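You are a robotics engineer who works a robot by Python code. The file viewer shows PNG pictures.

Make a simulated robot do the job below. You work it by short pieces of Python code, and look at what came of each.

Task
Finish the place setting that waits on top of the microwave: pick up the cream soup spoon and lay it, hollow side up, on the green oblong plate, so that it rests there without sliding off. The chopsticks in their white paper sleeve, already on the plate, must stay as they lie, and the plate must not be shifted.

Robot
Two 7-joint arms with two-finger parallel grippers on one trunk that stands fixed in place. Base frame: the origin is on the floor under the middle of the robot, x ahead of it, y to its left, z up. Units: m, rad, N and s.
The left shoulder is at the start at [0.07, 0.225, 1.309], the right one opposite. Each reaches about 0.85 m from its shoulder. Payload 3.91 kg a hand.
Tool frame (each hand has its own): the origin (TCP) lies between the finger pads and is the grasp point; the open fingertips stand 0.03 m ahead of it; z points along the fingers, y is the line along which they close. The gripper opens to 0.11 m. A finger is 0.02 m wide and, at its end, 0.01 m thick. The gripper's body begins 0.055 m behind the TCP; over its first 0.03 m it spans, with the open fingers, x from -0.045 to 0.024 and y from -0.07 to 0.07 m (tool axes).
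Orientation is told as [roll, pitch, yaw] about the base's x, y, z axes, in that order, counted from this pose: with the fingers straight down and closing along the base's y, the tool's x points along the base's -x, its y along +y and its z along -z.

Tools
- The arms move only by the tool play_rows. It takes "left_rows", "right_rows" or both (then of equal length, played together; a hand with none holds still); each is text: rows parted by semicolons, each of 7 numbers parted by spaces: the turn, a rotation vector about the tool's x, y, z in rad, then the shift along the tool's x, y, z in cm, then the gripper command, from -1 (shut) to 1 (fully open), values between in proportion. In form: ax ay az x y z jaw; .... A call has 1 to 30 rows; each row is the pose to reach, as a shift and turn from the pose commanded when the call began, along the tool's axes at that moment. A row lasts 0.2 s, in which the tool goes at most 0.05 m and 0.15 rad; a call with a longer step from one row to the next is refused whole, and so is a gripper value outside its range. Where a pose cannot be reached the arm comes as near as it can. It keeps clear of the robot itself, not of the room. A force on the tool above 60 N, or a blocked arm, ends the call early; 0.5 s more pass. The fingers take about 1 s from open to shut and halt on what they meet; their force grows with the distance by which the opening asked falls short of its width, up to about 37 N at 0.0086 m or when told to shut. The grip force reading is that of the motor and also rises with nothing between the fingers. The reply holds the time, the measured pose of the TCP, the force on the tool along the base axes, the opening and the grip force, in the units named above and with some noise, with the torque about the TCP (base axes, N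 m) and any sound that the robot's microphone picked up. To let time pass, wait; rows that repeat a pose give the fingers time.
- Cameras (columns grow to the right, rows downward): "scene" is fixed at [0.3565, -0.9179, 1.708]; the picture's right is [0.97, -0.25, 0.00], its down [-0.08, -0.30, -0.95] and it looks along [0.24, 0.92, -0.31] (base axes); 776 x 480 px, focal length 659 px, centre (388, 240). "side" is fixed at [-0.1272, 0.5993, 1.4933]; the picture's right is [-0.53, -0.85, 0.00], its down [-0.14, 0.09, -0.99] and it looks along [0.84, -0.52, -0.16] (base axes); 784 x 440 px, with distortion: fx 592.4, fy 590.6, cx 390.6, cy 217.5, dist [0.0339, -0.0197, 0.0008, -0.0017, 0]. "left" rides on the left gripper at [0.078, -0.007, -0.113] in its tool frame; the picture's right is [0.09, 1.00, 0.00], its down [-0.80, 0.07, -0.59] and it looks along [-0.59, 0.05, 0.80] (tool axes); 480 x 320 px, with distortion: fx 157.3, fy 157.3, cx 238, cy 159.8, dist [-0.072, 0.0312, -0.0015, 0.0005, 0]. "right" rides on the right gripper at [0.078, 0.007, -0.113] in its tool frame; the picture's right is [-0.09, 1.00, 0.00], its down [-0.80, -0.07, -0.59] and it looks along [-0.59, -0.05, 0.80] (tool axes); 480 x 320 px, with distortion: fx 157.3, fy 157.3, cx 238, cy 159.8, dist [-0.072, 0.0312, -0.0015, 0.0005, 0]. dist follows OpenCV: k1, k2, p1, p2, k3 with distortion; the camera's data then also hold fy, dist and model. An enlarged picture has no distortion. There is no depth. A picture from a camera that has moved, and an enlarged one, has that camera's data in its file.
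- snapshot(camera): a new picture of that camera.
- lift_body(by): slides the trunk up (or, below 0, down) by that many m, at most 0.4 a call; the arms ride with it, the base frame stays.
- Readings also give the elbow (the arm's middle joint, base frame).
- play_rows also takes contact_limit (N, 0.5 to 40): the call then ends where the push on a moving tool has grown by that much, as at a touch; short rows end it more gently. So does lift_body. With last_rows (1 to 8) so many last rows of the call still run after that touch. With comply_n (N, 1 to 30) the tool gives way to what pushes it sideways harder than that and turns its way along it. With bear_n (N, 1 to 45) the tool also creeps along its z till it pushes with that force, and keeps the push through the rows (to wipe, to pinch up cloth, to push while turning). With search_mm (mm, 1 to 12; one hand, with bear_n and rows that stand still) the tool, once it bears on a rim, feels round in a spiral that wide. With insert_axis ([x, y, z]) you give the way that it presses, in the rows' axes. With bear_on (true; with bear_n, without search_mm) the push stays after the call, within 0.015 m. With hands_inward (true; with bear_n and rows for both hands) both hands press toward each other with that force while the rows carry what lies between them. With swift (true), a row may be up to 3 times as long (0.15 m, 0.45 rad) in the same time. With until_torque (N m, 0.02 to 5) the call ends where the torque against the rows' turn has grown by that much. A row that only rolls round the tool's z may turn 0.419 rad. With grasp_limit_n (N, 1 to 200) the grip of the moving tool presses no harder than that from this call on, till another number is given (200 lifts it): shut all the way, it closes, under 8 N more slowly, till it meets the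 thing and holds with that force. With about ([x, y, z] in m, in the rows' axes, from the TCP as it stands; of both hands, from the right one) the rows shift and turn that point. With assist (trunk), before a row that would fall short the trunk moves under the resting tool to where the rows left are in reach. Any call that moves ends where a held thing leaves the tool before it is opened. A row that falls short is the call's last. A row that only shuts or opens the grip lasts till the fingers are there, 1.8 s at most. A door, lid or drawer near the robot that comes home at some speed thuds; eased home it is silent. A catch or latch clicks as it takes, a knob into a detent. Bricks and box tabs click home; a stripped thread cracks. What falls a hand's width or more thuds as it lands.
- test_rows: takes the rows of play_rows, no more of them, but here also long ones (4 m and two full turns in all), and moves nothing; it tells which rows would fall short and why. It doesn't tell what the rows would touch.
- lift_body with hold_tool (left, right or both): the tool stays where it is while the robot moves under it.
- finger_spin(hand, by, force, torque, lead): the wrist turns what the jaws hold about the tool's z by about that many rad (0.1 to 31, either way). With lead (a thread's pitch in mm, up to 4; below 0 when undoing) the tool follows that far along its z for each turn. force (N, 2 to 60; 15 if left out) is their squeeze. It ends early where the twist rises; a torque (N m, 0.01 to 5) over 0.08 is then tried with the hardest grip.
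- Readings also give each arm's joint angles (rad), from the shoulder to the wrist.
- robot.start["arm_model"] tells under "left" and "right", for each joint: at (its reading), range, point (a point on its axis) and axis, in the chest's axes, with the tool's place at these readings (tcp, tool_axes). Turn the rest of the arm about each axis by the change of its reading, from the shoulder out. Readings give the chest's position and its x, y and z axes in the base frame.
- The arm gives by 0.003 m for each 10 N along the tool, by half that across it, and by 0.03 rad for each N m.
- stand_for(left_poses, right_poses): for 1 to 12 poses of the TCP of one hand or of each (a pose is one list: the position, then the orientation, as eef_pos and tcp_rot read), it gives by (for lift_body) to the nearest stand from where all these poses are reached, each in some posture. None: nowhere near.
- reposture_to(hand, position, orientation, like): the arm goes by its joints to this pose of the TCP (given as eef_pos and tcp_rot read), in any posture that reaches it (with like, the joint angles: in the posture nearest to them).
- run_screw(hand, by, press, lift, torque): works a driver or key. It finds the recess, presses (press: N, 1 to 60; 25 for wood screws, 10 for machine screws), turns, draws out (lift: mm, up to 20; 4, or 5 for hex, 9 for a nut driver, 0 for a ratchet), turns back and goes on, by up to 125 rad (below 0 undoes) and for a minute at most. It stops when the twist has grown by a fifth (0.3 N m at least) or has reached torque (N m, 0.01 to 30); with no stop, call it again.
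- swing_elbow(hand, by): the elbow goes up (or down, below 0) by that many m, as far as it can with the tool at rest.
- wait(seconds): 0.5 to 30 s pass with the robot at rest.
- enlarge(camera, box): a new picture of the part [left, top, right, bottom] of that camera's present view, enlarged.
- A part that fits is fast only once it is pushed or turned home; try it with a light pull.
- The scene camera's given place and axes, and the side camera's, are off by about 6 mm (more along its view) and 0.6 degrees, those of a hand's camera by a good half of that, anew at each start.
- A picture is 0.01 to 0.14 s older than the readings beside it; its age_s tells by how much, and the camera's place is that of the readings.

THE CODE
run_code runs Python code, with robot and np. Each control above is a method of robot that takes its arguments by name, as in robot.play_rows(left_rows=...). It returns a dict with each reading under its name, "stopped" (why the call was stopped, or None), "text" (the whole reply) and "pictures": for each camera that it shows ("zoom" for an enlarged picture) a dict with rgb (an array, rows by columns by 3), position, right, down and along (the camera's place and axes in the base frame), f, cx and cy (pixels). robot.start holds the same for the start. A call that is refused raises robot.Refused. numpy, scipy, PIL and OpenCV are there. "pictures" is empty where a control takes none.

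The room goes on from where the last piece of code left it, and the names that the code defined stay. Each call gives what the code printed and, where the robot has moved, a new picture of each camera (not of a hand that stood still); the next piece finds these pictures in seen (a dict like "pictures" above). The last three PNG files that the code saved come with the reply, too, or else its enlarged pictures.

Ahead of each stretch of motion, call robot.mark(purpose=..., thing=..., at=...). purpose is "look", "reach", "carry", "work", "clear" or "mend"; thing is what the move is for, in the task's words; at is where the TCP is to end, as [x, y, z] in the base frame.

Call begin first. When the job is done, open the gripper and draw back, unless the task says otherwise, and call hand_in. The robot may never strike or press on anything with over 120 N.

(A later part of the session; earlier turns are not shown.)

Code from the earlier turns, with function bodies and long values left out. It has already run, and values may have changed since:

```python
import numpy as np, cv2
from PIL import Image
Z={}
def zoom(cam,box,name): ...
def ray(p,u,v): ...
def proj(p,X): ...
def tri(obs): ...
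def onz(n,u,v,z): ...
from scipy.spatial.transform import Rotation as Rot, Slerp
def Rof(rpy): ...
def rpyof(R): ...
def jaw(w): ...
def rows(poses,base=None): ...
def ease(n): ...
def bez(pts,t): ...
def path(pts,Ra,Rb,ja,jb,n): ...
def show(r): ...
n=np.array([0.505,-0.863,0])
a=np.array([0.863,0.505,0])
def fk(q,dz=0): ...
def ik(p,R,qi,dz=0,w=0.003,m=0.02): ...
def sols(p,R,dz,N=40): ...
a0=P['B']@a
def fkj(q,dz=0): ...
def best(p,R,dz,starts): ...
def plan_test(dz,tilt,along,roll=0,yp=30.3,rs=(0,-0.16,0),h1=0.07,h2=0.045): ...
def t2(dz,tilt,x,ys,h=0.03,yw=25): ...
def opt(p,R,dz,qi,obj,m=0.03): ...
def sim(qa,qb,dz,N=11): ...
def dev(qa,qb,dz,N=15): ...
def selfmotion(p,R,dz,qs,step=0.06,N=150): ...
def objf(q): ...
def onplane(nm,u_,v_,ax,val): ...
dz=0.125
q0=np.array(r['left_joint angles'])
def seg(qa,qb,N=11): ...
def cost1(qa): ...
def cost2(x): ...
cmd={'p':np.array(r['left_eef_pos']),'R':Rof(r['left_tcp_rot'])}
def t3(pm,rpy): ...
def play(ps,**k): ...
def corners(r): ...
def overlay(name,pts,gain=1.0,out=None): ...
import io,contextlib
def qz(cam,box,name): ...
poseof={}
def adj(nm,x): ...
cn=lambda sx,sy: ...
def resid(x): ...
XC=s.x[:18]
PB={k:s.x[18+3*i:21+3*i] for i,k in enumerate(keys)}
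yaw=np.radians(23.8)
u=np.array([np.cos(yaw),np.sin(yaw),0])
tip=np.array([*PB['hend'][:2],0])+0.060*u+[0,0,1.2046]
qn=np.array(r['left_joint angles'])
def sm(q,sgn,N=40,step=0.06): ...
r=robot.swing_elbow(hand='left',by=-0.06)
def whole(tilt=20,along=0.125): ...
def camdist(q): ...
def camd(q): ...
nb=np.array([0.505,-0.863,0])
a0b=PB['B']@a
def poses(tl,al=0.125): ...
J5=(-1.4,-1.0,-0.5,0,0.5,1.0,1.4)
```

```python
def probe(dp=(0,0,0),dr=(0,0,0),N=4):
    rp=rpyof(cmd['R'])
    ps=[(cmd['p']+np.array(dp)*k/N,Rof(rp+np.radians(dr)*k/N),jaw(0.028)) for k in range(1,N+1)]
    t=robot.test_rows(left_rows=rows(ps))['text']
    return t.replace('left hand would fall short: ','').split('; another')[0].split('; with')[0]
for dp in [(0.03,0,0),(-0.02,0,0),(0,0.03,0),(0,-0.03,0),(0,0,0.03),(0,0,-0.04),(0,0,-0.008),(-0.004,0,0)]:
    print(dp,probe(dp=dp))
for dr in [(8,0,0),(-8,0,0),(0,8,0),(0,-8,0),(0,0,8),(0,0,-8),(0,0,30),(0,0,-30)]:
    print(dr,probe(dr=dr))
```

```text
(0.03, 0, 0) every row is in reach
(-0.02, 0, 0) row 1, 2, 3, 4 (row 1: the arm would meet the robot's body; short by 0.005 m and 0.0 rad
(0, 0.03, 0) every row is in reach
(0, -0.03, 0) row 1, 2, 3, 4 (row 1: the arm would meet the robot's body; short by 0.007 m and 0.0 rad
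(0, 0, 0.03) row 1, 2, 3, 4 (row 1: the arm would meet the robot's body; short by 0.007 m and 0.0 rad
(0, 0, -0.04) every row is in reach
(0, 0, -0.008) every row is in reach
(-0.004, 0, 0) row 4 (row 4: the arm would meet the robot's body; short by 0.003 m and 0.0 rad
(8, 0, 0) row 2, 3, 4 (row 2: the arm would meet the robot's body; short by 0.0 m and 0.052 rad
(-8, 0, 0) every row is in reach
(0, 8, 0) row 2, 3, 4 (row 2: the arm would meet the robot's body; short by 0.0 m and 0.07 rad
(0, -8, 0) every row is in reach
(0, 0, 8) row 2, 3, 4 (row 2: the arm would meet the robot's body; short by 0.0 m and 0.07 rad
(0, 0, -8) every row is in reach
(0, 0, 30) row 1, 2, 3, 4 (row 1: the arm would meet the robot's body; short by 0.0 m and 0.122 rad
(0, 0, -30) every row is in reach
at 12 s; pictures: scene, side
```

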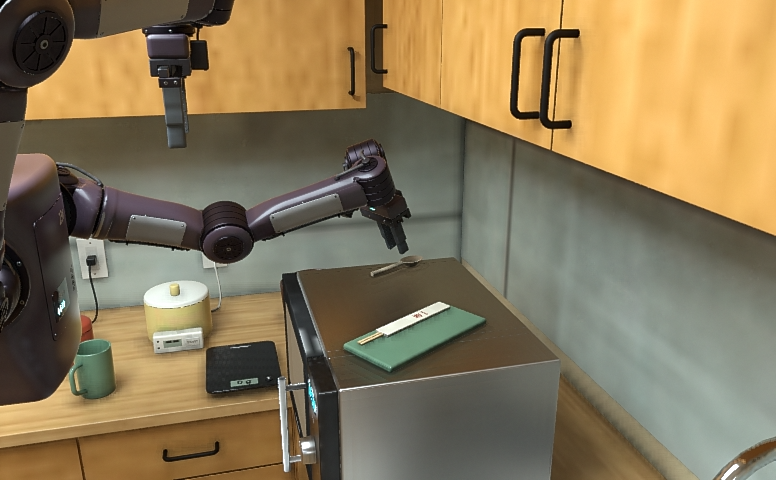

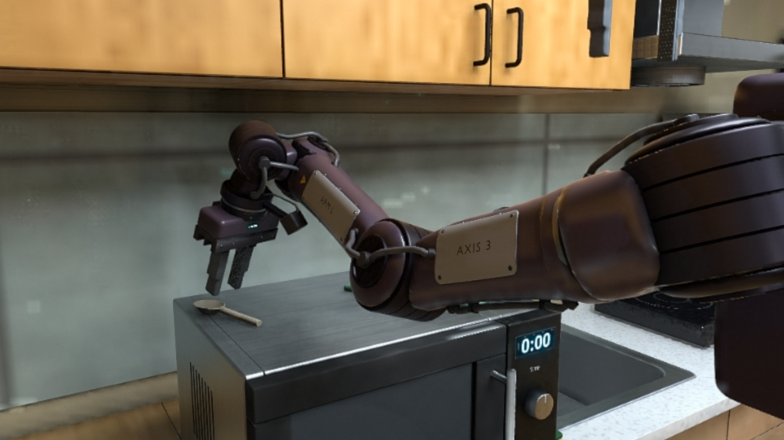

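```python
def short(t): return t.replace('left hand would fall short: ','').split('; another')[0].split('; with')[0]
def rest(Rg,Rp,pg,pp,n1=10):
    return [(pg,Rg,0)]+path([pg,pg+[0,0,0.05],pp+[0,0,0.04],pp+[0,0,0.012]],Rg,Rp,0,0,n1)+[(pp,Rp,0),(pp+[-0.005,0,0.04],Rp,0)]
FL=np.diag([-1.,-1,1])
for tl in (18,22):
    L=poses(tl);pg_,Rg_=L[0][1:];pp_,Rp_=L[-1][1:]
    N=14;ps=[]
    sl=Slerp([0,1],Rot.from_matrix([cmd['R'],Rg_]))
    for t in np.arange(1,N+1)/N:
        ps.append((cmd['p']+(pg_+[0,0,0.025]-cmd['p'])*t,sl(t).as_matrix()@Rot.from_rotvec([0,0,np.pi*t]).as_matrix(),0))
    ps+=rest(Rg_@FL,Rp_@FL,pg_,pp_)
    print('flip',tl,short(robot.test_rows(left_rows=rows(ps))['text']))
for tl in (20,24,28):
  L=poses(tl);pg_,Rg_=L[0][1:];pp_,Rp_=L[-1][1:]
  for T,dx,yw in ((22,0,23.8),(30,0.0,23.8),(36,0.0,23.8),(42,0,23.8),(36,0.0,45),(42,0.0,55),(30,0.03,23.8)):
    Rm=Rof([0,np.radians(-T),np.radians(yw)]);pm=cmd['p']+[dx,0,-0.004]
    ps=path([cmd['p'],pm],cmd['R'],Rm,0,0,6)+path([pm,pg_+[0,0,0.02]],Rm,Rg_,0,0,6)+rest(Rg_,Rp_,pg_,pp_,12)
    print(tl,T,dx,yw,short(robot.test_rows(left_rows=rows(ps))['text']))
```

```text
flip 18 every row is in reach
flip 22 every row is in reach
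20 22 0 23.8 row 9, 10, 11, 12, 13, 14, 15, 16, 17, 18, 19, 20, 21, 22, 23, 24, 25, 26, 27 (row 9: the arm would meet the robot's body; short by 0.007 m and 0.017 rad
20 30 0.0 23.8 row 10, 11, 12, 15, 16, 17, 18, 19, 20, 21, 22, 23, 24, 25, 26, 27 (row 10: the arm would meet the robot's body; short by 0.005 m and 0.052 rad
20 36 0.0 23.8 row 10, 11, 12, 13, 14, 15, 16, 17, 18, 19, 20, 21, 22, 23, 24, 25, 26, 27 (row 10: the arm would meet the robot's body; short by 0.005 m and 0.07 rad
20 42 0 23.8 row 11, 12, 13, 14, 15, 16, 17, 18, 19, 20, 21, 22, 23, 24, 25, 26, 27 (row 11: the arm would meet the robot's body; short by 0.004 m and 0.07 rad
20 36 0.0 45 row 2, 9, 10, 11, 12, 13, 14, 15, 16, 17, 18, 19, 20, 21, 22, 23, 24, 25, 26, 27 (row 2: the arm would meet the robot's body; short by 0.0 m and 0.052 rad
20 42 0.0 55 row 2, 3, 4, 5, 6, 7, 8, 9, 10, 11, 12, 13, 14, 15, 16, 17, 18, 19, 20, 21, 22, 23, 24, 25, 26, 27 (row 2: the arm would meet the robot's body; short by 0.001 m and 0.14 rad
20 30 0.03 23.8 row 11, 12, 15, 16, 17, 18, 19, 20, 21, 22, 23, 24, 25, 26, 27 (row 11: the arm would meet the robot's body; short by 0.008 m and 0.035 rad
24 22 0 23.8 row 9, 10, 11, 12, 15, 16, 17, 18, 19, 20, 21, 22, 23, 24, 25, 26, 27 (row 9: the arm would meet the robot's body; short by 0.007 m and 0.017 rad
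24 30 0.0 23.8 row 10, 11, 12, 15, 16, 17, 18, 19, 20, 21, 22, 23, 24, 25, 26, 27 (row 10: the arm would meet the robot's body; short by 0.005 m and 0.017 rad
24 36 0.0 23.8 row 11, 12, 15, 16, 17, 18, 19, 20, 21, 22, 23, 24, 25, 26, 27 (row 11: the arm would meet the robot's body; short by 0.003 m and 0.035 rad
24 42 0 23.8 row 11, 12, 13, 14, 15, 16, 17, 18, 19, 20, 21, 22, 23, 24, 25, 26, 27 (row 11: the arm would meet the robot's body; short by 0.004 m and 0.052 rad
24 36 0.0 45 row 2, 9, 10, 11, 12, 15, 16, 17, 18, 19, 20, 21, 22, 23, 24, 25, 26, 27 (row 2: the arm would meet the robot's body; short by 0.0 m and 0.052 rad
24 42 0.0 55 row 2, 3, 4, 5, 6, 7, 8, 9, 10, 11, 12, 13, 14, 15, 16, 17, 18, 19, 20, 21, 22, 23, 24, 25, 26, 27 (row 2: the arm would meet the robot's body; short by 0.001 m and 0.14 rad
24 30 0.03 23.8 row 11, 12, 15, 16, 17, 18, 19, 20, 21, 22, 23, 24, 25, 26, 27 (row 11: the arm would meet the robot's body; short by 0.009 m and 0.017 rad
28 22 0 23.8 row 9, 10, 11, 12, 16, 17, 18, 19, 20, 21, 22, 23, 24, 25, 26, 27 (row 9: the arm would meet the robot's body; short by 0.006 m and 0.035 rad
28 30 0.0 23.8 row 16, 17, 18, 19, 20, 21, 22, 23, 24, 25, 26, 27 (row 16: the arm would meet the robot's body; short by 0.016 m and 0.0 rad
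28 36 0.0 23.8 row 16, 17, 18, 19, 20, 21, 22, 23, 24, 25, 26, 27 (row 16: the arm would meet the robot's body; short by 0.016 m and 0.0 rad
28 42 0 23.8 row 16, 17, 18, 19, 20, 21, 22, 23, 24, 25, 26, 27 (row 16: the arm would meet the robot's body; short by 0.016 m and 0.0 rad
28 36 0.0 45 row 2, 16, 17, 18, 19, 20, 21, 22, 23, 24, 25, 26, 27 (row 2: the arm would meet the robot's body; short by 0.0 m and 0.052 rad
28 42 0.0 55 row 2, 3, 4, 5, 6, 7, 8, 9, 10, 11, 12, 16, 17, 18, 19, 20, 21, 22, 23, 24, 25, 26, 27 (row 2: the arm would meet the robot's body; short by 0.001 m and 0.14 rad
28 30 0.03 23.8 row 16, 17, 18, 19, 20, 21, 22, 23, 24, 25, 26, 27 (row 16: the arm would meet the robot's body; short by 0.016 m and 0.0 rad
at 12 s; pictures: scene, side
```

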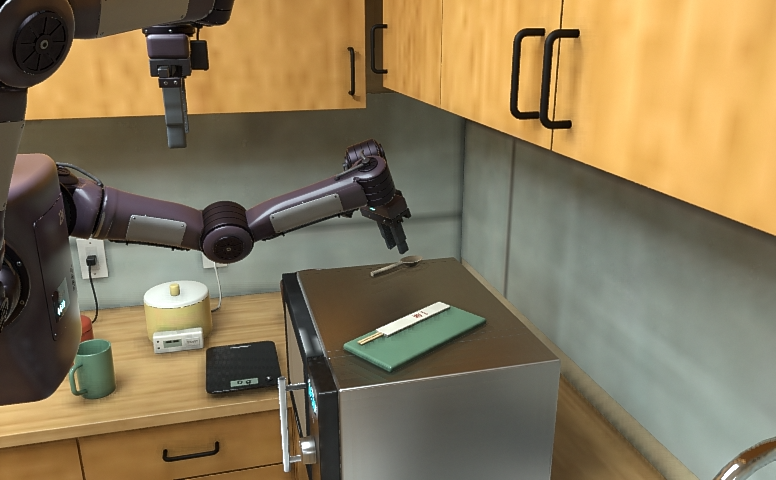

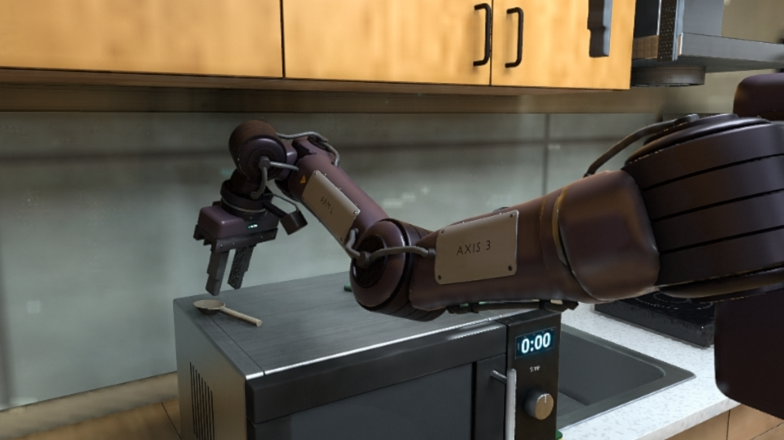

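```python
TILT=18
L=poses(TILT);pg,Rg0=L[0][1:];Rg=Rg0@FL
def rows(poses,base=None):
    b=base or cmd;out=[];prev=np.zeros(3)
    for p,R,j in poses:
        rv=Rot.from_matrix(b['R'].T@R).as_rotvec();an=np.linalg.norm(rv)
        if an>1e-6:
            alt=rv*(an-2*np.pi)/an
            if np.linalg.norm(alt-prev)<np.linalg.norm(rv-prev): rv=alt
        prev=rv;s=b['R'].T@(np.array(p)-b['p'])*100
        out.append(' '.join('%.4f'%v for v in [*rv,*s,j]))
    return '; '.join(out)
v=np.r_[0.35,0.7,np.ones(20),0.7,0.35];T=np.cumsum(v)/v.sum();print(np.pi/v.sum())
sl=Slerp([0,1],Rot.from_matrix([cmd['R'],Rg0]))
hv=pg+[0,0,0.016]
ps=[]
for t in T:
    t=min(t,1);p=cmd['p']+(hv-cmd['p'])*np.array([t,t,t**2])
    ps.append((p,sl(t).as_matrix()@Rot.from_rotvec([0,0,np.pi*t]).as_matrix(),jaw(0.028)))
pp_,Rp_=L[-1][1:];Rp_=Rp_@FL
extra=[(pg,Rg,0),(pg+[0,0,0.03],Rg,0),((pg+pp_)/2+[0,0,0.035],Rg,0),(pp_+[0,0,0.025],Rp_,0),(pp_,Rp_,0),(pp_+[0,0,0.04],Rp_,0)]
t=robot.test_rows(left_rows=rows(ps+extra))['text'];print(t)
if t.startswith('every row'):
    robot.mark(purpose='reach',thing='cream soup spoon',at=[round(float(v),3) for v in pg])
    r=play(ps)
    print('target',hv)
    qz('side',[185,270,285,335],'si3');qz('scene',[360,235,440,287],'sc3');qz('left',[170,50,310,180],'l3')
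    poseof['l3']=Rof(r['left_tcp_rot'])
    C=corners(r)
    for nm in ('si3','sc3','l3'):
        Z[nm+'a']=adj(nm,XC)
        with contextlib.redirect_stdout(io.StringIO()): overlay(nm+'a',{**C,**{k:PB[k] for k in ('hend','junc','bowl')}},1.4)
```

```text
0.1421535137370947
every row is in reach
stopped: None
t: 17.8
left_eef_pos: [0.6873, 0.3518, 1.2473]
left_tcp_rot: [0.004, 0.314, -2.721]
left_force: [-1.2, -0.4, -1.4]
left_torque: [-0.02, -0.01, -0.03]
left_grip_width: 0.0285
left_gripper_force: 0.0
left_joint angles: [0.895, 0.171, 0.124, 1.204, -0.229, -1.806, -2.716]
left_elbow: [0.3117, 0.2791, 1.2669]
left joints allow a turn about the tool's z of: [1.222, -2.618]
trunk travel left (down, up): [-0.929, 0.011]
chest position: [0.0063, 0.0011, 1.4342]
chest axes: [[1.0, 0.0, -0.0042], [0.0, 1.0, -0.0009], [0.0042, 0.0009, 1.0]]
target [0.68763566 0.35244862 1.2491317 ]
at 18 s; pictures: scene, left, side, si3a_o.png, sc3a_o.png, l3a_o.png
```

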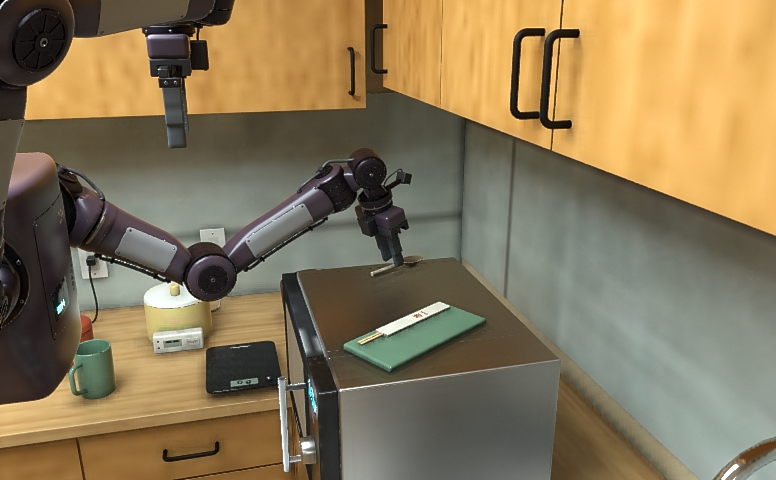

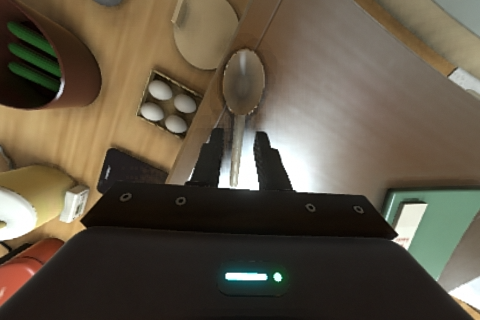

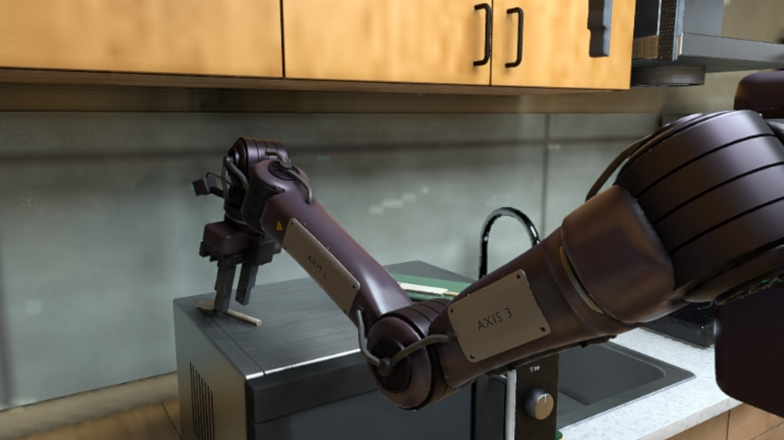

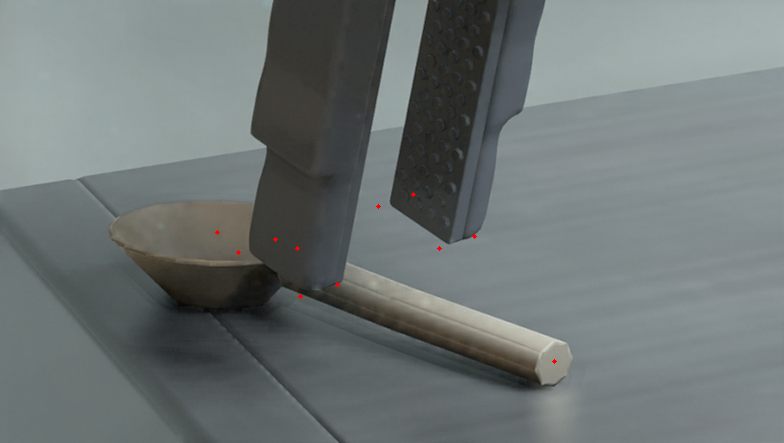

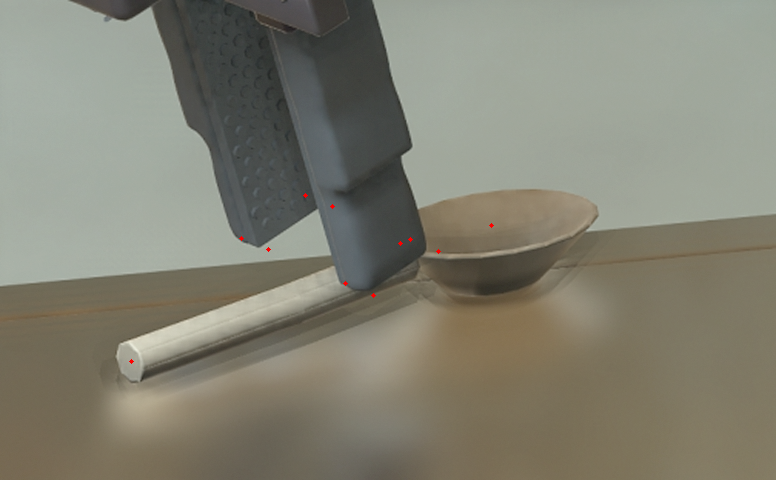

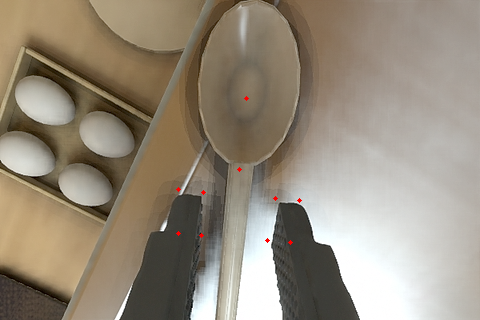

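```python
cmd['p']=np.array(r['left_eef_pos'])   # orientation stays as commanded
g=pg+[0,0,-0.0007]
ps=[(cmd['p']+(g-cmd['p'])*t,cmd['R'],jaw(0.028)) for t in (0.35,0.7,0.92,1.0)]
t=robot.test_rows(left_rows=rows(ps))['text'];print(t)
if t.startswith('every row'):
    r=play(ps,contact_limit=5)
    if r['stopped'] is None:
        r=play([(cmd['p'],cmd['R'],-1)],grasp_limit_n=20)
qz('side',[185,270,285,335],'si4');qz('scene',[360,235,440,287],'sc4');qz('left',[170,40,310,180],'l4')
for nm in ('si4','sc4','l4'):
    Image.fromarray(np.clip(255*(Z[nm]['rgb']/255.)**(1/1.3),0,255).astype(np.uint8)).save(nm+'.png')
```

```text
every row is in reach
stopped: None
t: 19.1
left_eef_pos: [0.6861, 0.3522, 1.2346]
left_tcp_rot: [0.004, 0.314, -2.72]
left_force: [1.0, 0.7, 0.2]
left_torque: [0.02, 0.01, 0.0]
left_grip_width: 0.0285
left_gripper_force: 0.1
left_joint angles: [0.871, 0.173, 0.124, 1.199, -0.234, -1.777, -2.709]
left_elbow: [0.3107, 0.2791, 1.2605]
left joints allow a turn about the tool's z of: [1.396, -2.793]
trunk travel left (down, up): [-0.929, 0.011]
chest position: [0.0061, 0.0011, 1.4342]
chest axes: [[1.0, 0.0, -0.0041], [0.0, 1.0, -0.0009], [0.0041, 0.0009, 1.0]]
stopped: None
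t: 20.5
left_eef_pos: [0.6881, 0.3516, 1.2341]
left_tcp_rot: [0.0, 0.313, -2.727]
left_force: [0.4, -0.2, 1.5]
left_mean force: [0.16, 0.22, 0.06]
left_torque: [0.04, -0.09, -0.01]
left_grip_width: 0.0086
left_gripper_force: 20.5
left_joint angles: [0.874, 0.173, 0.124, 1.196, -0.237, -1.777, -2.71]
left_elbow: [0.3086, 0.2798, 1.2606]
left joints allow a turn about the tool's z of: [1.396, -2.793]
trunk travel left (down, up): [-0.929, 0.011]
chest position: [0.0059, 0.001, 1.4342]
chest axes: [[1.0, 0.0, -0.0039], [0.0, 1.0, -0.0008], [0.0039, 0.0008, 1.0]]
at 21 s; pictures: scene, left, side, si4.png, sc4.png, l4.png
```

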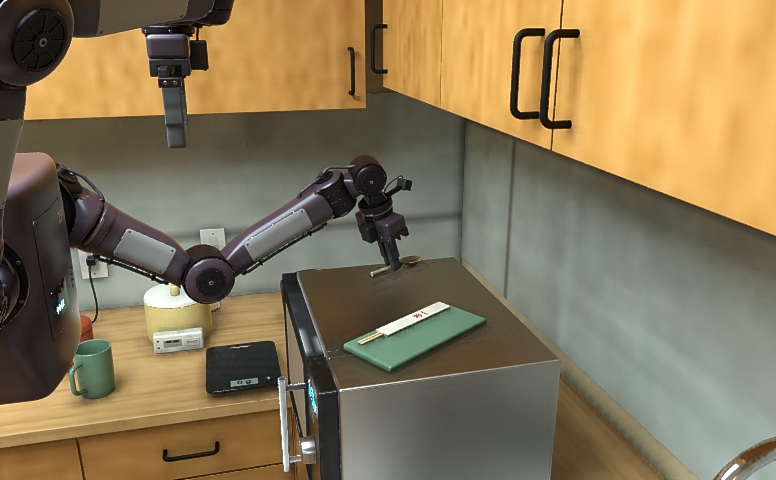

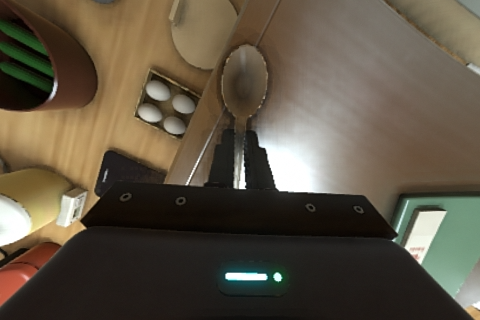

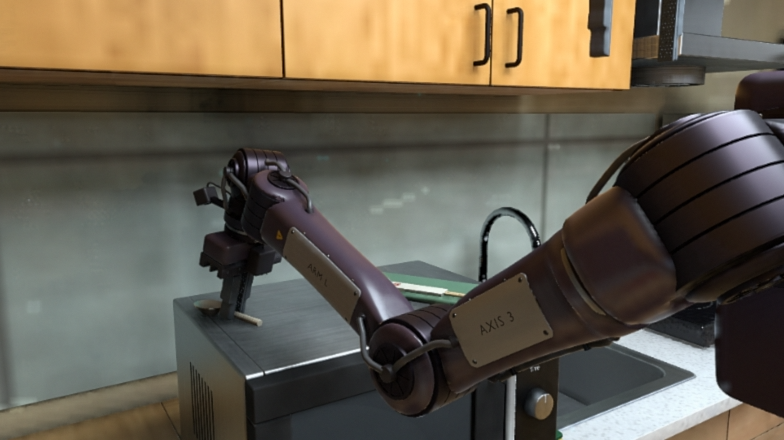

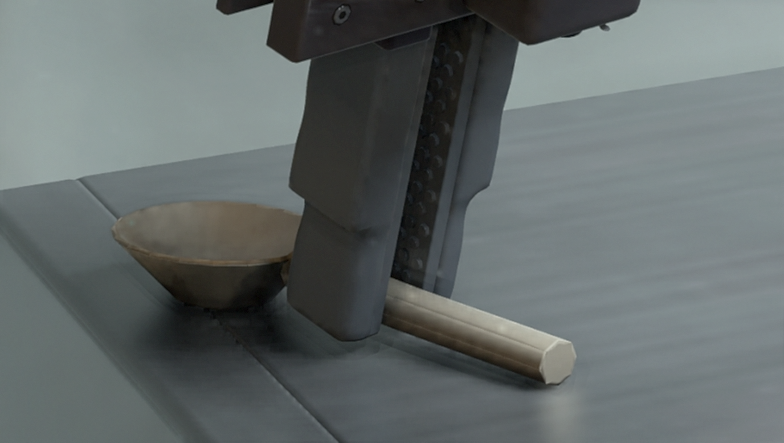

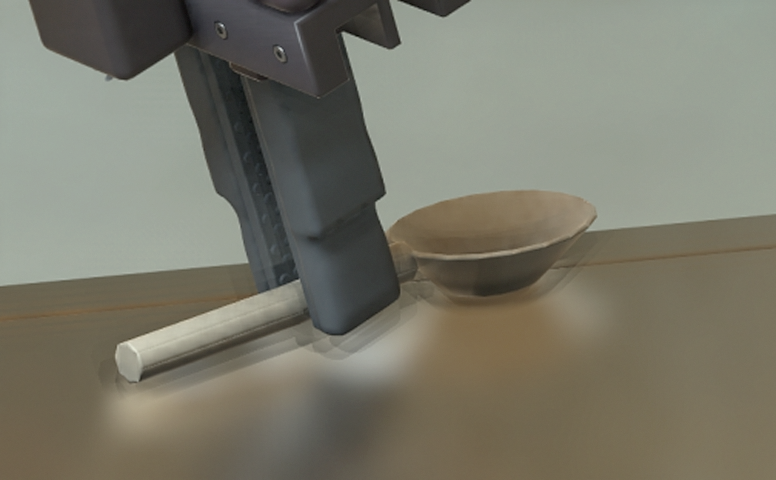

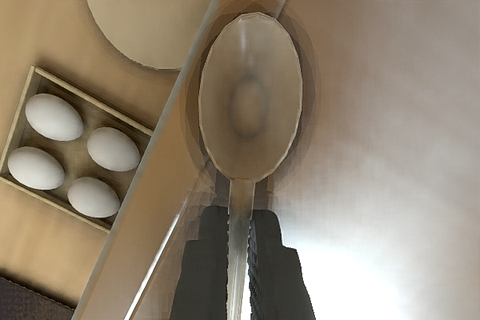

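```python
g_meas=np.array([0.6871,0.3519,1.2343]);Rh=cmd['R'].copy()
th=np.radians(31.0);a=np.array([np.cos(th),np.sin(th),0]);nb=np.array([np.sin(th),-np.cos(th),0])
n_edge=np.mean([PB['B']@nb,PB['C']@nb]);n_sl=np.mean([PB['s_nr']@nb,PB['s_fr']@nb]);a_near=PB['B']@a;a_far=PB['C']@a
print(n_sl,n_edge,a_near,a_far)
Rz=Rot.from_rotvec([0,0,th-yaw]).as_matrix();Rp=Rz@Rh
mid=np.array([*PB['hend'][:2],1.2])+0.065*u      # the spoon's middle, at the level it rests on
for off in (0.0,0.008,0.016):
    midp=(n_sl+n_edge-0.002)/2*nb+((a_near+a_far)/2+off)*a+[0,0,1.212]
    pp=midp+Rz@(g_meas-mid)
    cmd['p']=g_meas.copy()
    ps=path([g_meas,g_meas+[0,0,0.062],pp+[0,0,0.052],pp+[0,0,0.013]],Rh,Rp,-1,-1,20)
    t=robot.test_rows(left_rows=rows(ps+[(pp,Rp,-1),(pp+[0,0,0.025],Rp,0),(pp+[0,0,0.05],Rp,0)]))['text'];print(off,pp,short(t))
    if t.startswith('every row'): break
print(np.max(np.linalg.norm(np.diff([cmd['p']]+[p[0] for p in ps],axis=0),axis=1)))
if t.startswith('every row'):
    robot.mark(purpose='carry',thing='cream soup spoon',at=[round(float(v),3) for v in pp])
    r=play(ps)
    qz('side',[335,235,510,335],'si5');qz('scene',[335,280,495,380],'sc5');qz('left',[140,10,340,190],'l5')
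    for nm in ('si5','sc5','l5'): Image.fromarray(Z[nm]['rgb']).save(nm+'.png')
```

```text
0.28270075587026855 0.3527623822769582 0.4625540067729716 0.69895969179707
0.0 [0.64823971 0.01965866 1.2463    ] every row is in reach
0.039007564120740426
stopped: None
t: 25.2
left_eef_pos: [0.6487, 0.0204, 1.2596]
left_tcp_rot: [0.002, 0.317, -2.604]
left_force: [0.5, -0.8, -0.8]
left_torque: [-0.02, -0.02, -0.01]
left_grip_width: 0.0086
left_gripper_force: 21.0
left_joint angles: [0.946, -0.199, -0.421, 1.175, -0.093, -1.932, -2.091]
left_elbow: [0.3173, 0.1591, 1.2821]
left joints allow a turn about the tool's z of: [1.396, -1.745]
trunk travel left (down, up): [-0.929, 0.011]
chest position: [0.0052, -0.0006, 1.4352]
chest axes: [[1.0, 0.0, -0.0041], [0.0, 1.0, 0.0004], [0.0041, -0.0004, 1.0]]
at 25 s; pictures: scene, left, side, si5.png, sc5.png, l5.png
```

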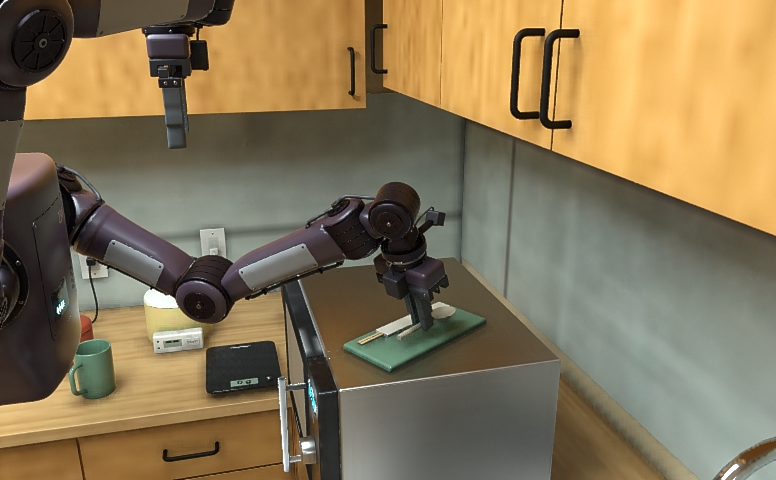

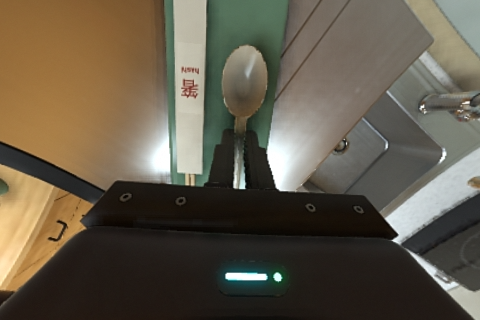

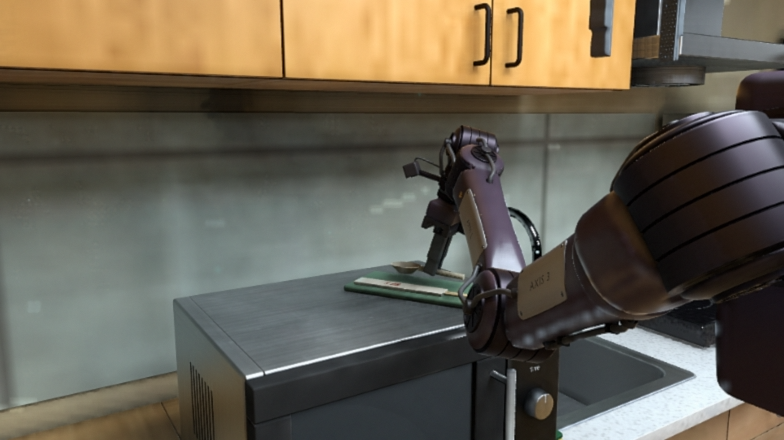

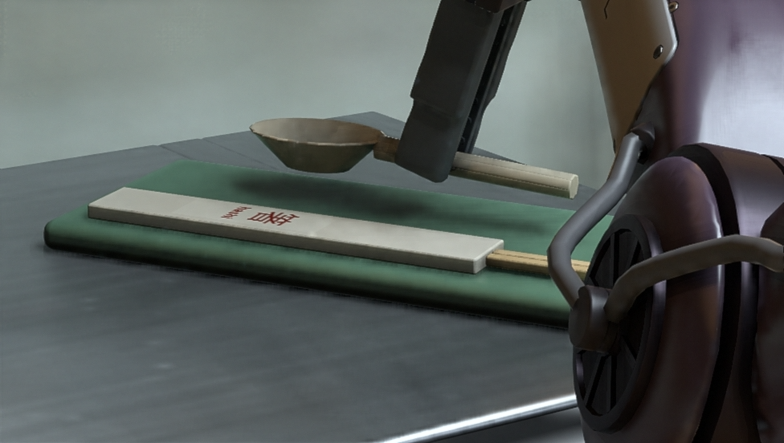

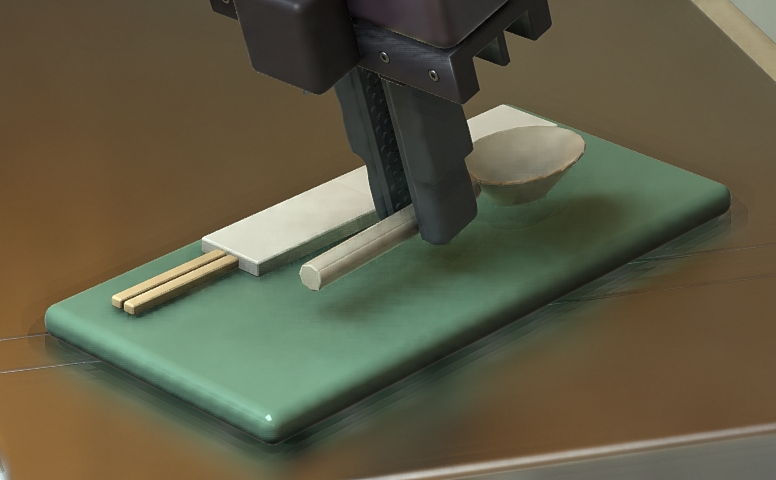

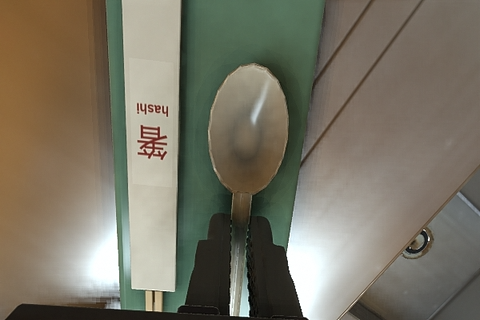

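```python
poseof['l5']=Rof(r['left_tcp_rot'])
for nm in ('si5','sc5','l5','si_plate','sc_plate'): Z[nm+'a']=adj(nm,XC)
he,e1=tri([('si5a',574,186),('sc5a',311,277)]);bo,e2=tri([('si5a',317,131),('sc5a',527,155)])
print('hend',he.round(4),e1,he@nb,he@a-a_near,'bowl',bo.round(4),e2,bo@nb,bo@a-a_near)
print('strip',n_sl,n_edge)
for nm,(u_,v_),z in [('sleeve edge',(178,128),1.2175),('plate edge',(307,128),1.209),('bowl L',(208,130),bo[2]),('bowl R',(289,130),bo[2])]:
    print(nm,round(onz('l5a',u_,v_,z)@nb,4))
# sleeve corner: top and foot, for the plate's height
t1,_=tri([('si5a',474,260),('sc5a',202,238)]);print('sleeve top',t1.round(4))
p=Z['si5a'];print('sleeve thick',(273-260)*((t1-p['position'])@p['along'])/p['f']/np.cos(0.3))
```

```text
hend [ 0.6058 -0.0093  1.231 ] [0.4, 0.4] 0.320041002000861 0.05194323229184544 bowl [0.6987 0.0448 1.2394] [0.1, 0.1] 0.32145301701565526 0.15946714223557285
strip 0.28270075587026855 0.3527623822769582
sleeve edge 0.2796
plate edge 0.3536
bowl L 0.2979
bowl R 0.3373
sleeve top [0.5841 0.0538 1.2178]
sleeve thick 0.004855662637100757
at 25 s; pictures: none, as the robot has not moved
```

```python
cmd['p']=np.array(r['left_eef_pos']);s0=cmd['p'].copy()
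ps=[(s0-0.002*nb*min(1,d/0.009)-[0,0,d],cmd['R'],-1) for d in (0.0045,0.009,0.0115,0.013,0.014,0.015)]
t=robot.test_rows(left_rows=rows(ps))['text'];print(t)
if t.startswith('every row'):
    robot.mark(purpose='carry',thing='cream soup spoon',at=[round(float(v),3) for v in ps[-2][0]])
    r=play(ps,contact_limit=2.5)
    qz('side',[375,250,480,310],'si6');qz('scene',[385,295,475,352],'sc6');qz('left',[140,10,340,190],'l6')
    for nm in ('si6','sc6','l6'): Image.fromarray(Z[nm]['rgb']).save(nm+'.png')
```

```text
every row is in reach
stopped: stopped in row 6 (left hand): the force on the tool changed by as much as was asked; the commanded pose now lies on the row's line, as far along as the tool got
t: 27.2
left_eef_pos: [0.6476, 0.0219, 1.2461]
left_tcp_rot: [0.002, 0.317, -2.604]
left_force: [-0.3, -0.2, 0.3]
left_torque: [0.0, 0.05, -0.02]
left_grip_width: 0.0086
left_gripper_force: 21.2
left_joint angles: [0.92, -0.188, -0.426, 1.187, -0.098, -1.915, -2.084]
left_elbow: [0.3144, 0.1577, 1.2722]
left joints allow a turn about the tool's z of: [1.571, -1.745]
trunk travel left (down, up): [-0.93, 0.01]
chest position: [0.0054, -0.0005, 1.4351]
chest axes: [[1.0, 0.0, -0.0042], [0.0, 1.0, 0.0004], [0.0042, -0.0004, 1.0]]
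stopped in row 6 (left hand): the force on the tool changed by as much as was asked; the commanded pose now lies on the row's line, as far along as the tool got
at 27 s; pictures: scene, left, side, si6.png, sc6.png, l6.png
```

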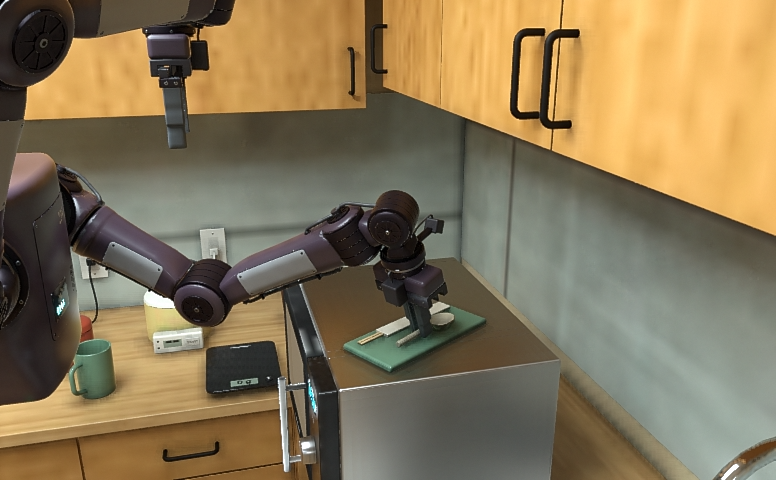

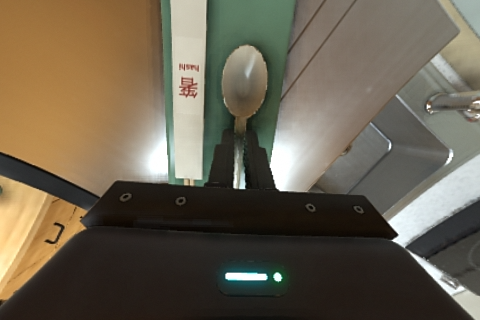

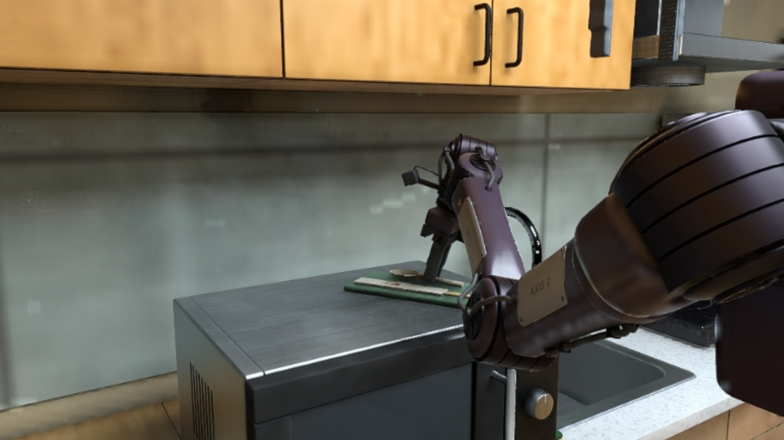

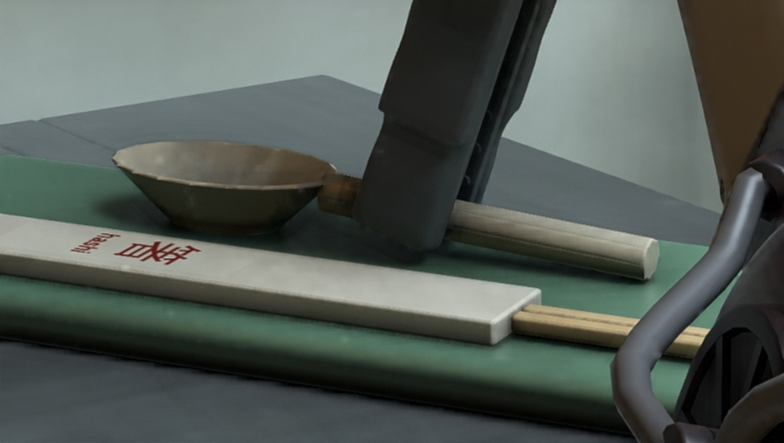

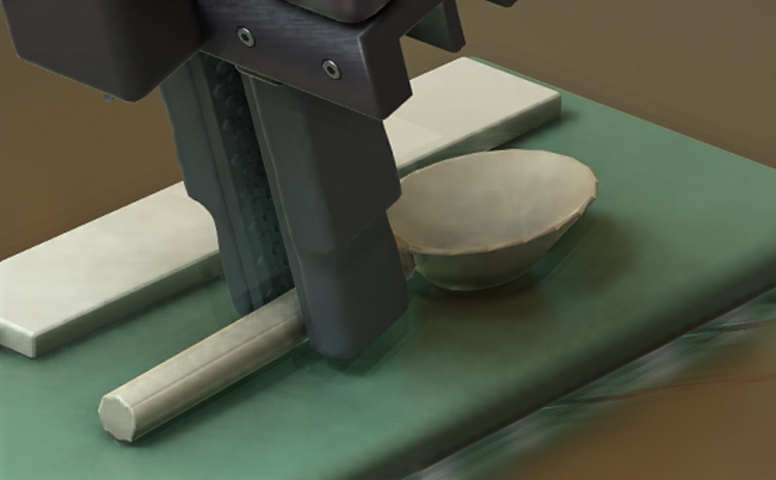

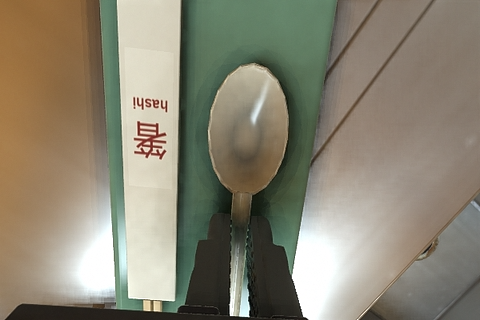

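```python
cmd['R']=Rp.copy();s0=cmd['p'].copy()
ok=None
for pe,tl,yw in [([0.60,0.06,1.335],40,20),([0.61,0.06,1.33],40,15),([0.62,0.07,1.33],42,15),([0.63,0.08,1.32],40,15)]:
    pe=np.array(pe);Re=Rof([0,np.radians(-tl),np.radians(yw)])@FL
    sl=Slerp([0,1],Rot.from_matrix([Rp,Re]));ps=[]
    for t in ease(10):
        p=bez([s0,s0+[0,0,0.05],(s0+pe)/2*[1,1,0]+[0,0,pe[2]-0.01],pe],t)
        w=0.026 if p[2]-s0[2]<0.028 else 0.11
        ps.append((p,sl(min(1,t)**1.5).as_matrix(),jaw(w)))
    ps.append((pe,Re,1))
    tt=robot.test_rows(left_rows=rows(ps))['text']
    q,e=opt(pe,Re,dz,np.array(r['left_joint angles']),lambda q:100*(q[4]+0.1)**2,m=0.0)
    print(pe,tl,short(tt),q.round(2),round(e,4),fkj(q,dz)[2][3].round(2))
    if tt.startswith('every row'): ok=ps;break
if ok:
    print([np.round(p[0]-s0,3).tolist()+[round(p[2],2)] for p in ok])
    robot.mark(purpose='clear',thing='cream soup spoon',at=[round(float(v),3) for v in pe])
    r=play([(s0,Rp,jaw(0.026))])
    if r['left_grip_width']>0.022:
        r=play(ok)
    qz('side',[335,250,510,335],'si7');qz('scene',[330,280,500,385],'sc7')
    for nm in ('si7','sc7'): Image.fromarray(Z[nm]['rgb']).save(nm+'.png')
```

```text
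[0.6   0.06  1.335] 40 every row is in reach [ 0.85  0.05 -0.61  1.72 -0.1  -1.97 -2.19] 0.0 [0.31 0.23 1.25]
[[-0.0, 0.0, 0.004, -0.53], [-0.001, 0.001, 0.014, -0.53], [-0.003, 0.002, 0.028, 1.0], [-0.008, 0.006, 0.044, 1.0], [-0.015, 0.012, 0.059, 1.0], [-0.024, 0.019, 0.072, 1.0], [-0.033, 0.026, 0.08, 1.0], [-0.041, 0.033, 0.086, 1.0], [-0.046, 0.037, 0.088, 1.0], [-0.048, 0.038, 0.089, 1.0], [-0.048, 0.038, 0.089, 1]]
stopped: None
t: 28.1
left_eef_pos: [0.6481, 0.0216, 1.2464]
left_tcp_rot: [-0.002, 0.315, -2.602]
left_force: [0.4, -0.5, 0.5]
left_mean force: [-0.07, -0.09, -0.3]
left_torque: [-0.05, -0.01, -0.01]
left_grip_width: 0.0259
left_gripper_force: 0.0
left_joint angles: [0.923, -0.19, -0.426, 1.18, -0.098, -1.913, -2.084]
left_elbow: [0.3154, 0.1608, 1.2744]
left joints allow a turn about the tool's z of: [1.571, -1.745]
trunk travel left (down, up): [-0.93, 0.01]
chest position: [0.0052, -0.0005, 1.4352]
chest axes: [[1.0, 0.0, -0.0041], [0.0, 1.0, 0.0003], [0.0041, -0.0003, 1.0]]
stopped: None
t: 30.5
left_eef_pos: [0.6, 0.0609, 1.335]
left_tcp_rot: [-0.002, 0.693, -2.791]
left_force: [0.0, -0.6, 0.1]
left_torque: [-0.01, 0.02, -0.03]
left_grip_width: 0.11
left_gripper_force: 0.0
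left_joint angles: [0.827, 0.012, -0.539, 1.719, -0.253, -1.976, -2.101]
left_elbow: [0.3021, 0.2202, 1.2441]
left joints allow a turn about the tool's z of: [1.047, -1.571]
trunk travel left (down, up): [-0.93, 0.01]
chest position: [0.0048, -0.0002, 1.4352]
chest axes: [[1.0, 0.0, -0.0038], [0.0, 1.0, 0.0001], [0.0038, -0.0001, 1.0]]
at 30 s; pictures: scene, left, side, si7.png, sc7.png
```

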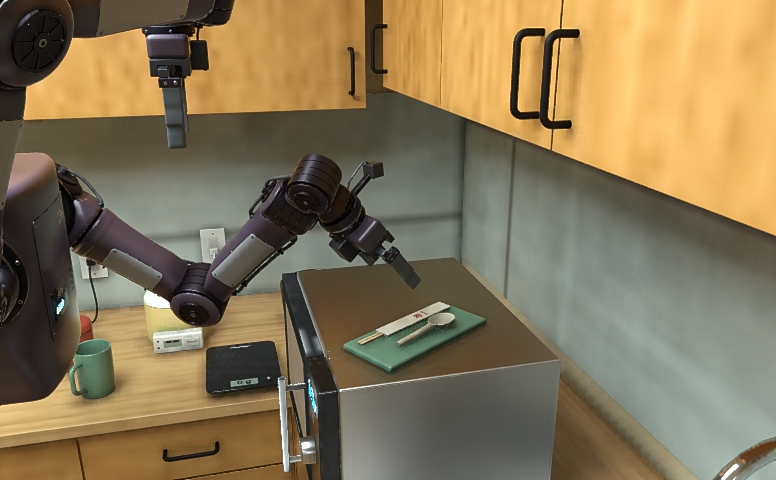

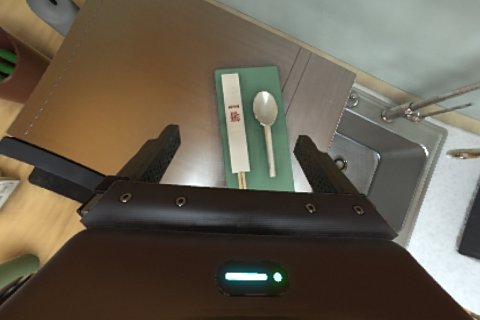

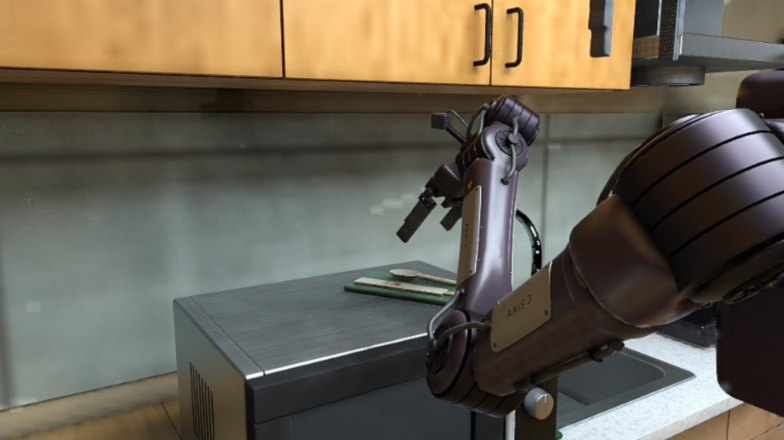

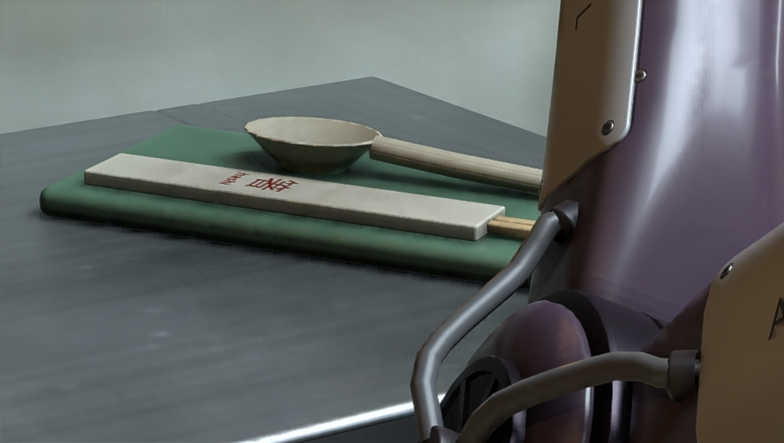

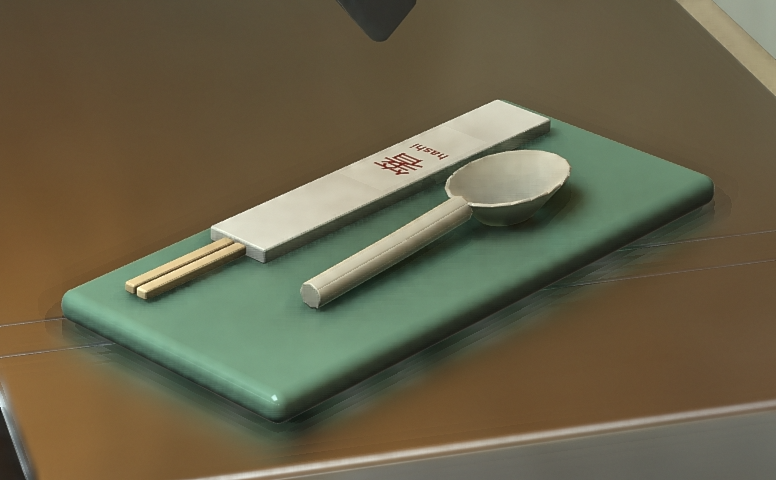

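```python
robot.wait(seconds=2)
qz('scene',[330,280,500,385],'sc8')
def shift(A,B,c,h=22):
    gr=lambda k:cv2.cvtColor(Z[k]['rgb'],cv2.COLOR_RGB2GRAY).astype(np.float32)
    a_,b_=gr(A),gr(B);x,y=c
    m=cv2.matchTemplate(b_[y-h-8:y+h+8,x-h-8:x+h+8],a_[y-h:y+h,x-h:x+h],cv2.TM_CCOEFF_NORMED)
    _,v,_,l=cv2.minMaxLoc(m);return (l[0]-8,l[1]-8),round(v,2)
for nm,c in {'plate A':(68,303),'plate B':(277,405),'plate C':(708,190),'sleeve near':(250,248),'sleeve far':(500,108),'chopstick tips':(138,290)}.items(): print(nm,shift('sc_plate','sc8',c))
for nm,c in {'handle end':(312,295),'bowl':(550,170)}.items(): print(nm,shift('sc7','sc8',c))
qz('left',[195,55,315,200],'l8');Image.fromarray(Z['l8']['rgb']).save('l8.png')
```

```text
plate A ((0, 0), 0.99)
plate B ((0, 0), 1.0)
plate C ((0, 0), 0.98)
sleeve near ((0, 0), 1.0)
sleeve far ((0, 0), 1.0)
chopstick tips ((0, 0), 0.99)
handle end ((0, 0), 1.0)
bowl ((0, 0), 1.0)
at 32 s; pictures: scene, side, l8.png
```

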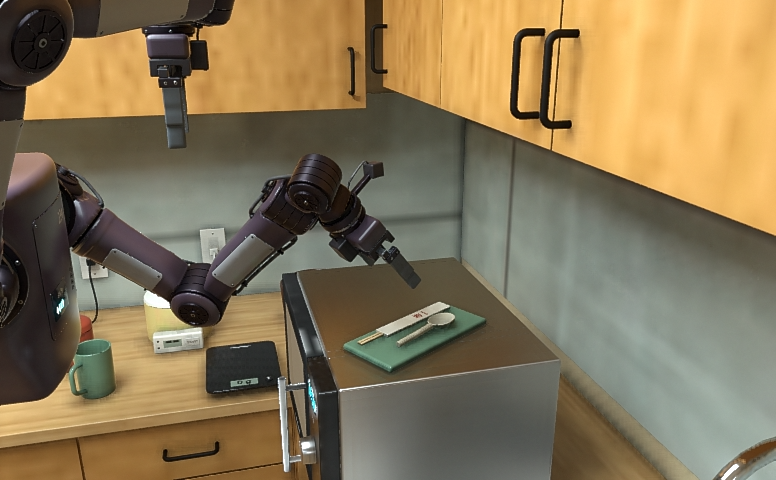

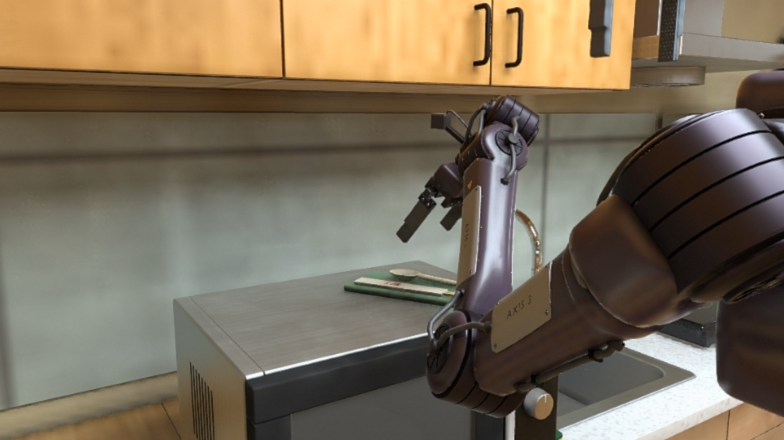

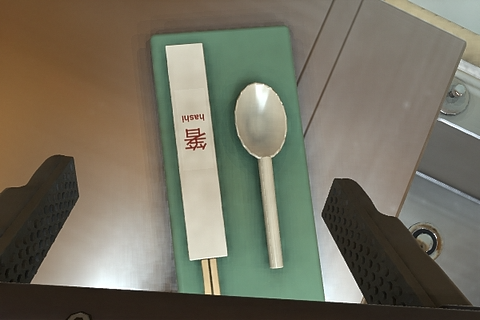

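Request:
hand_in()

```text
Handed in.
```

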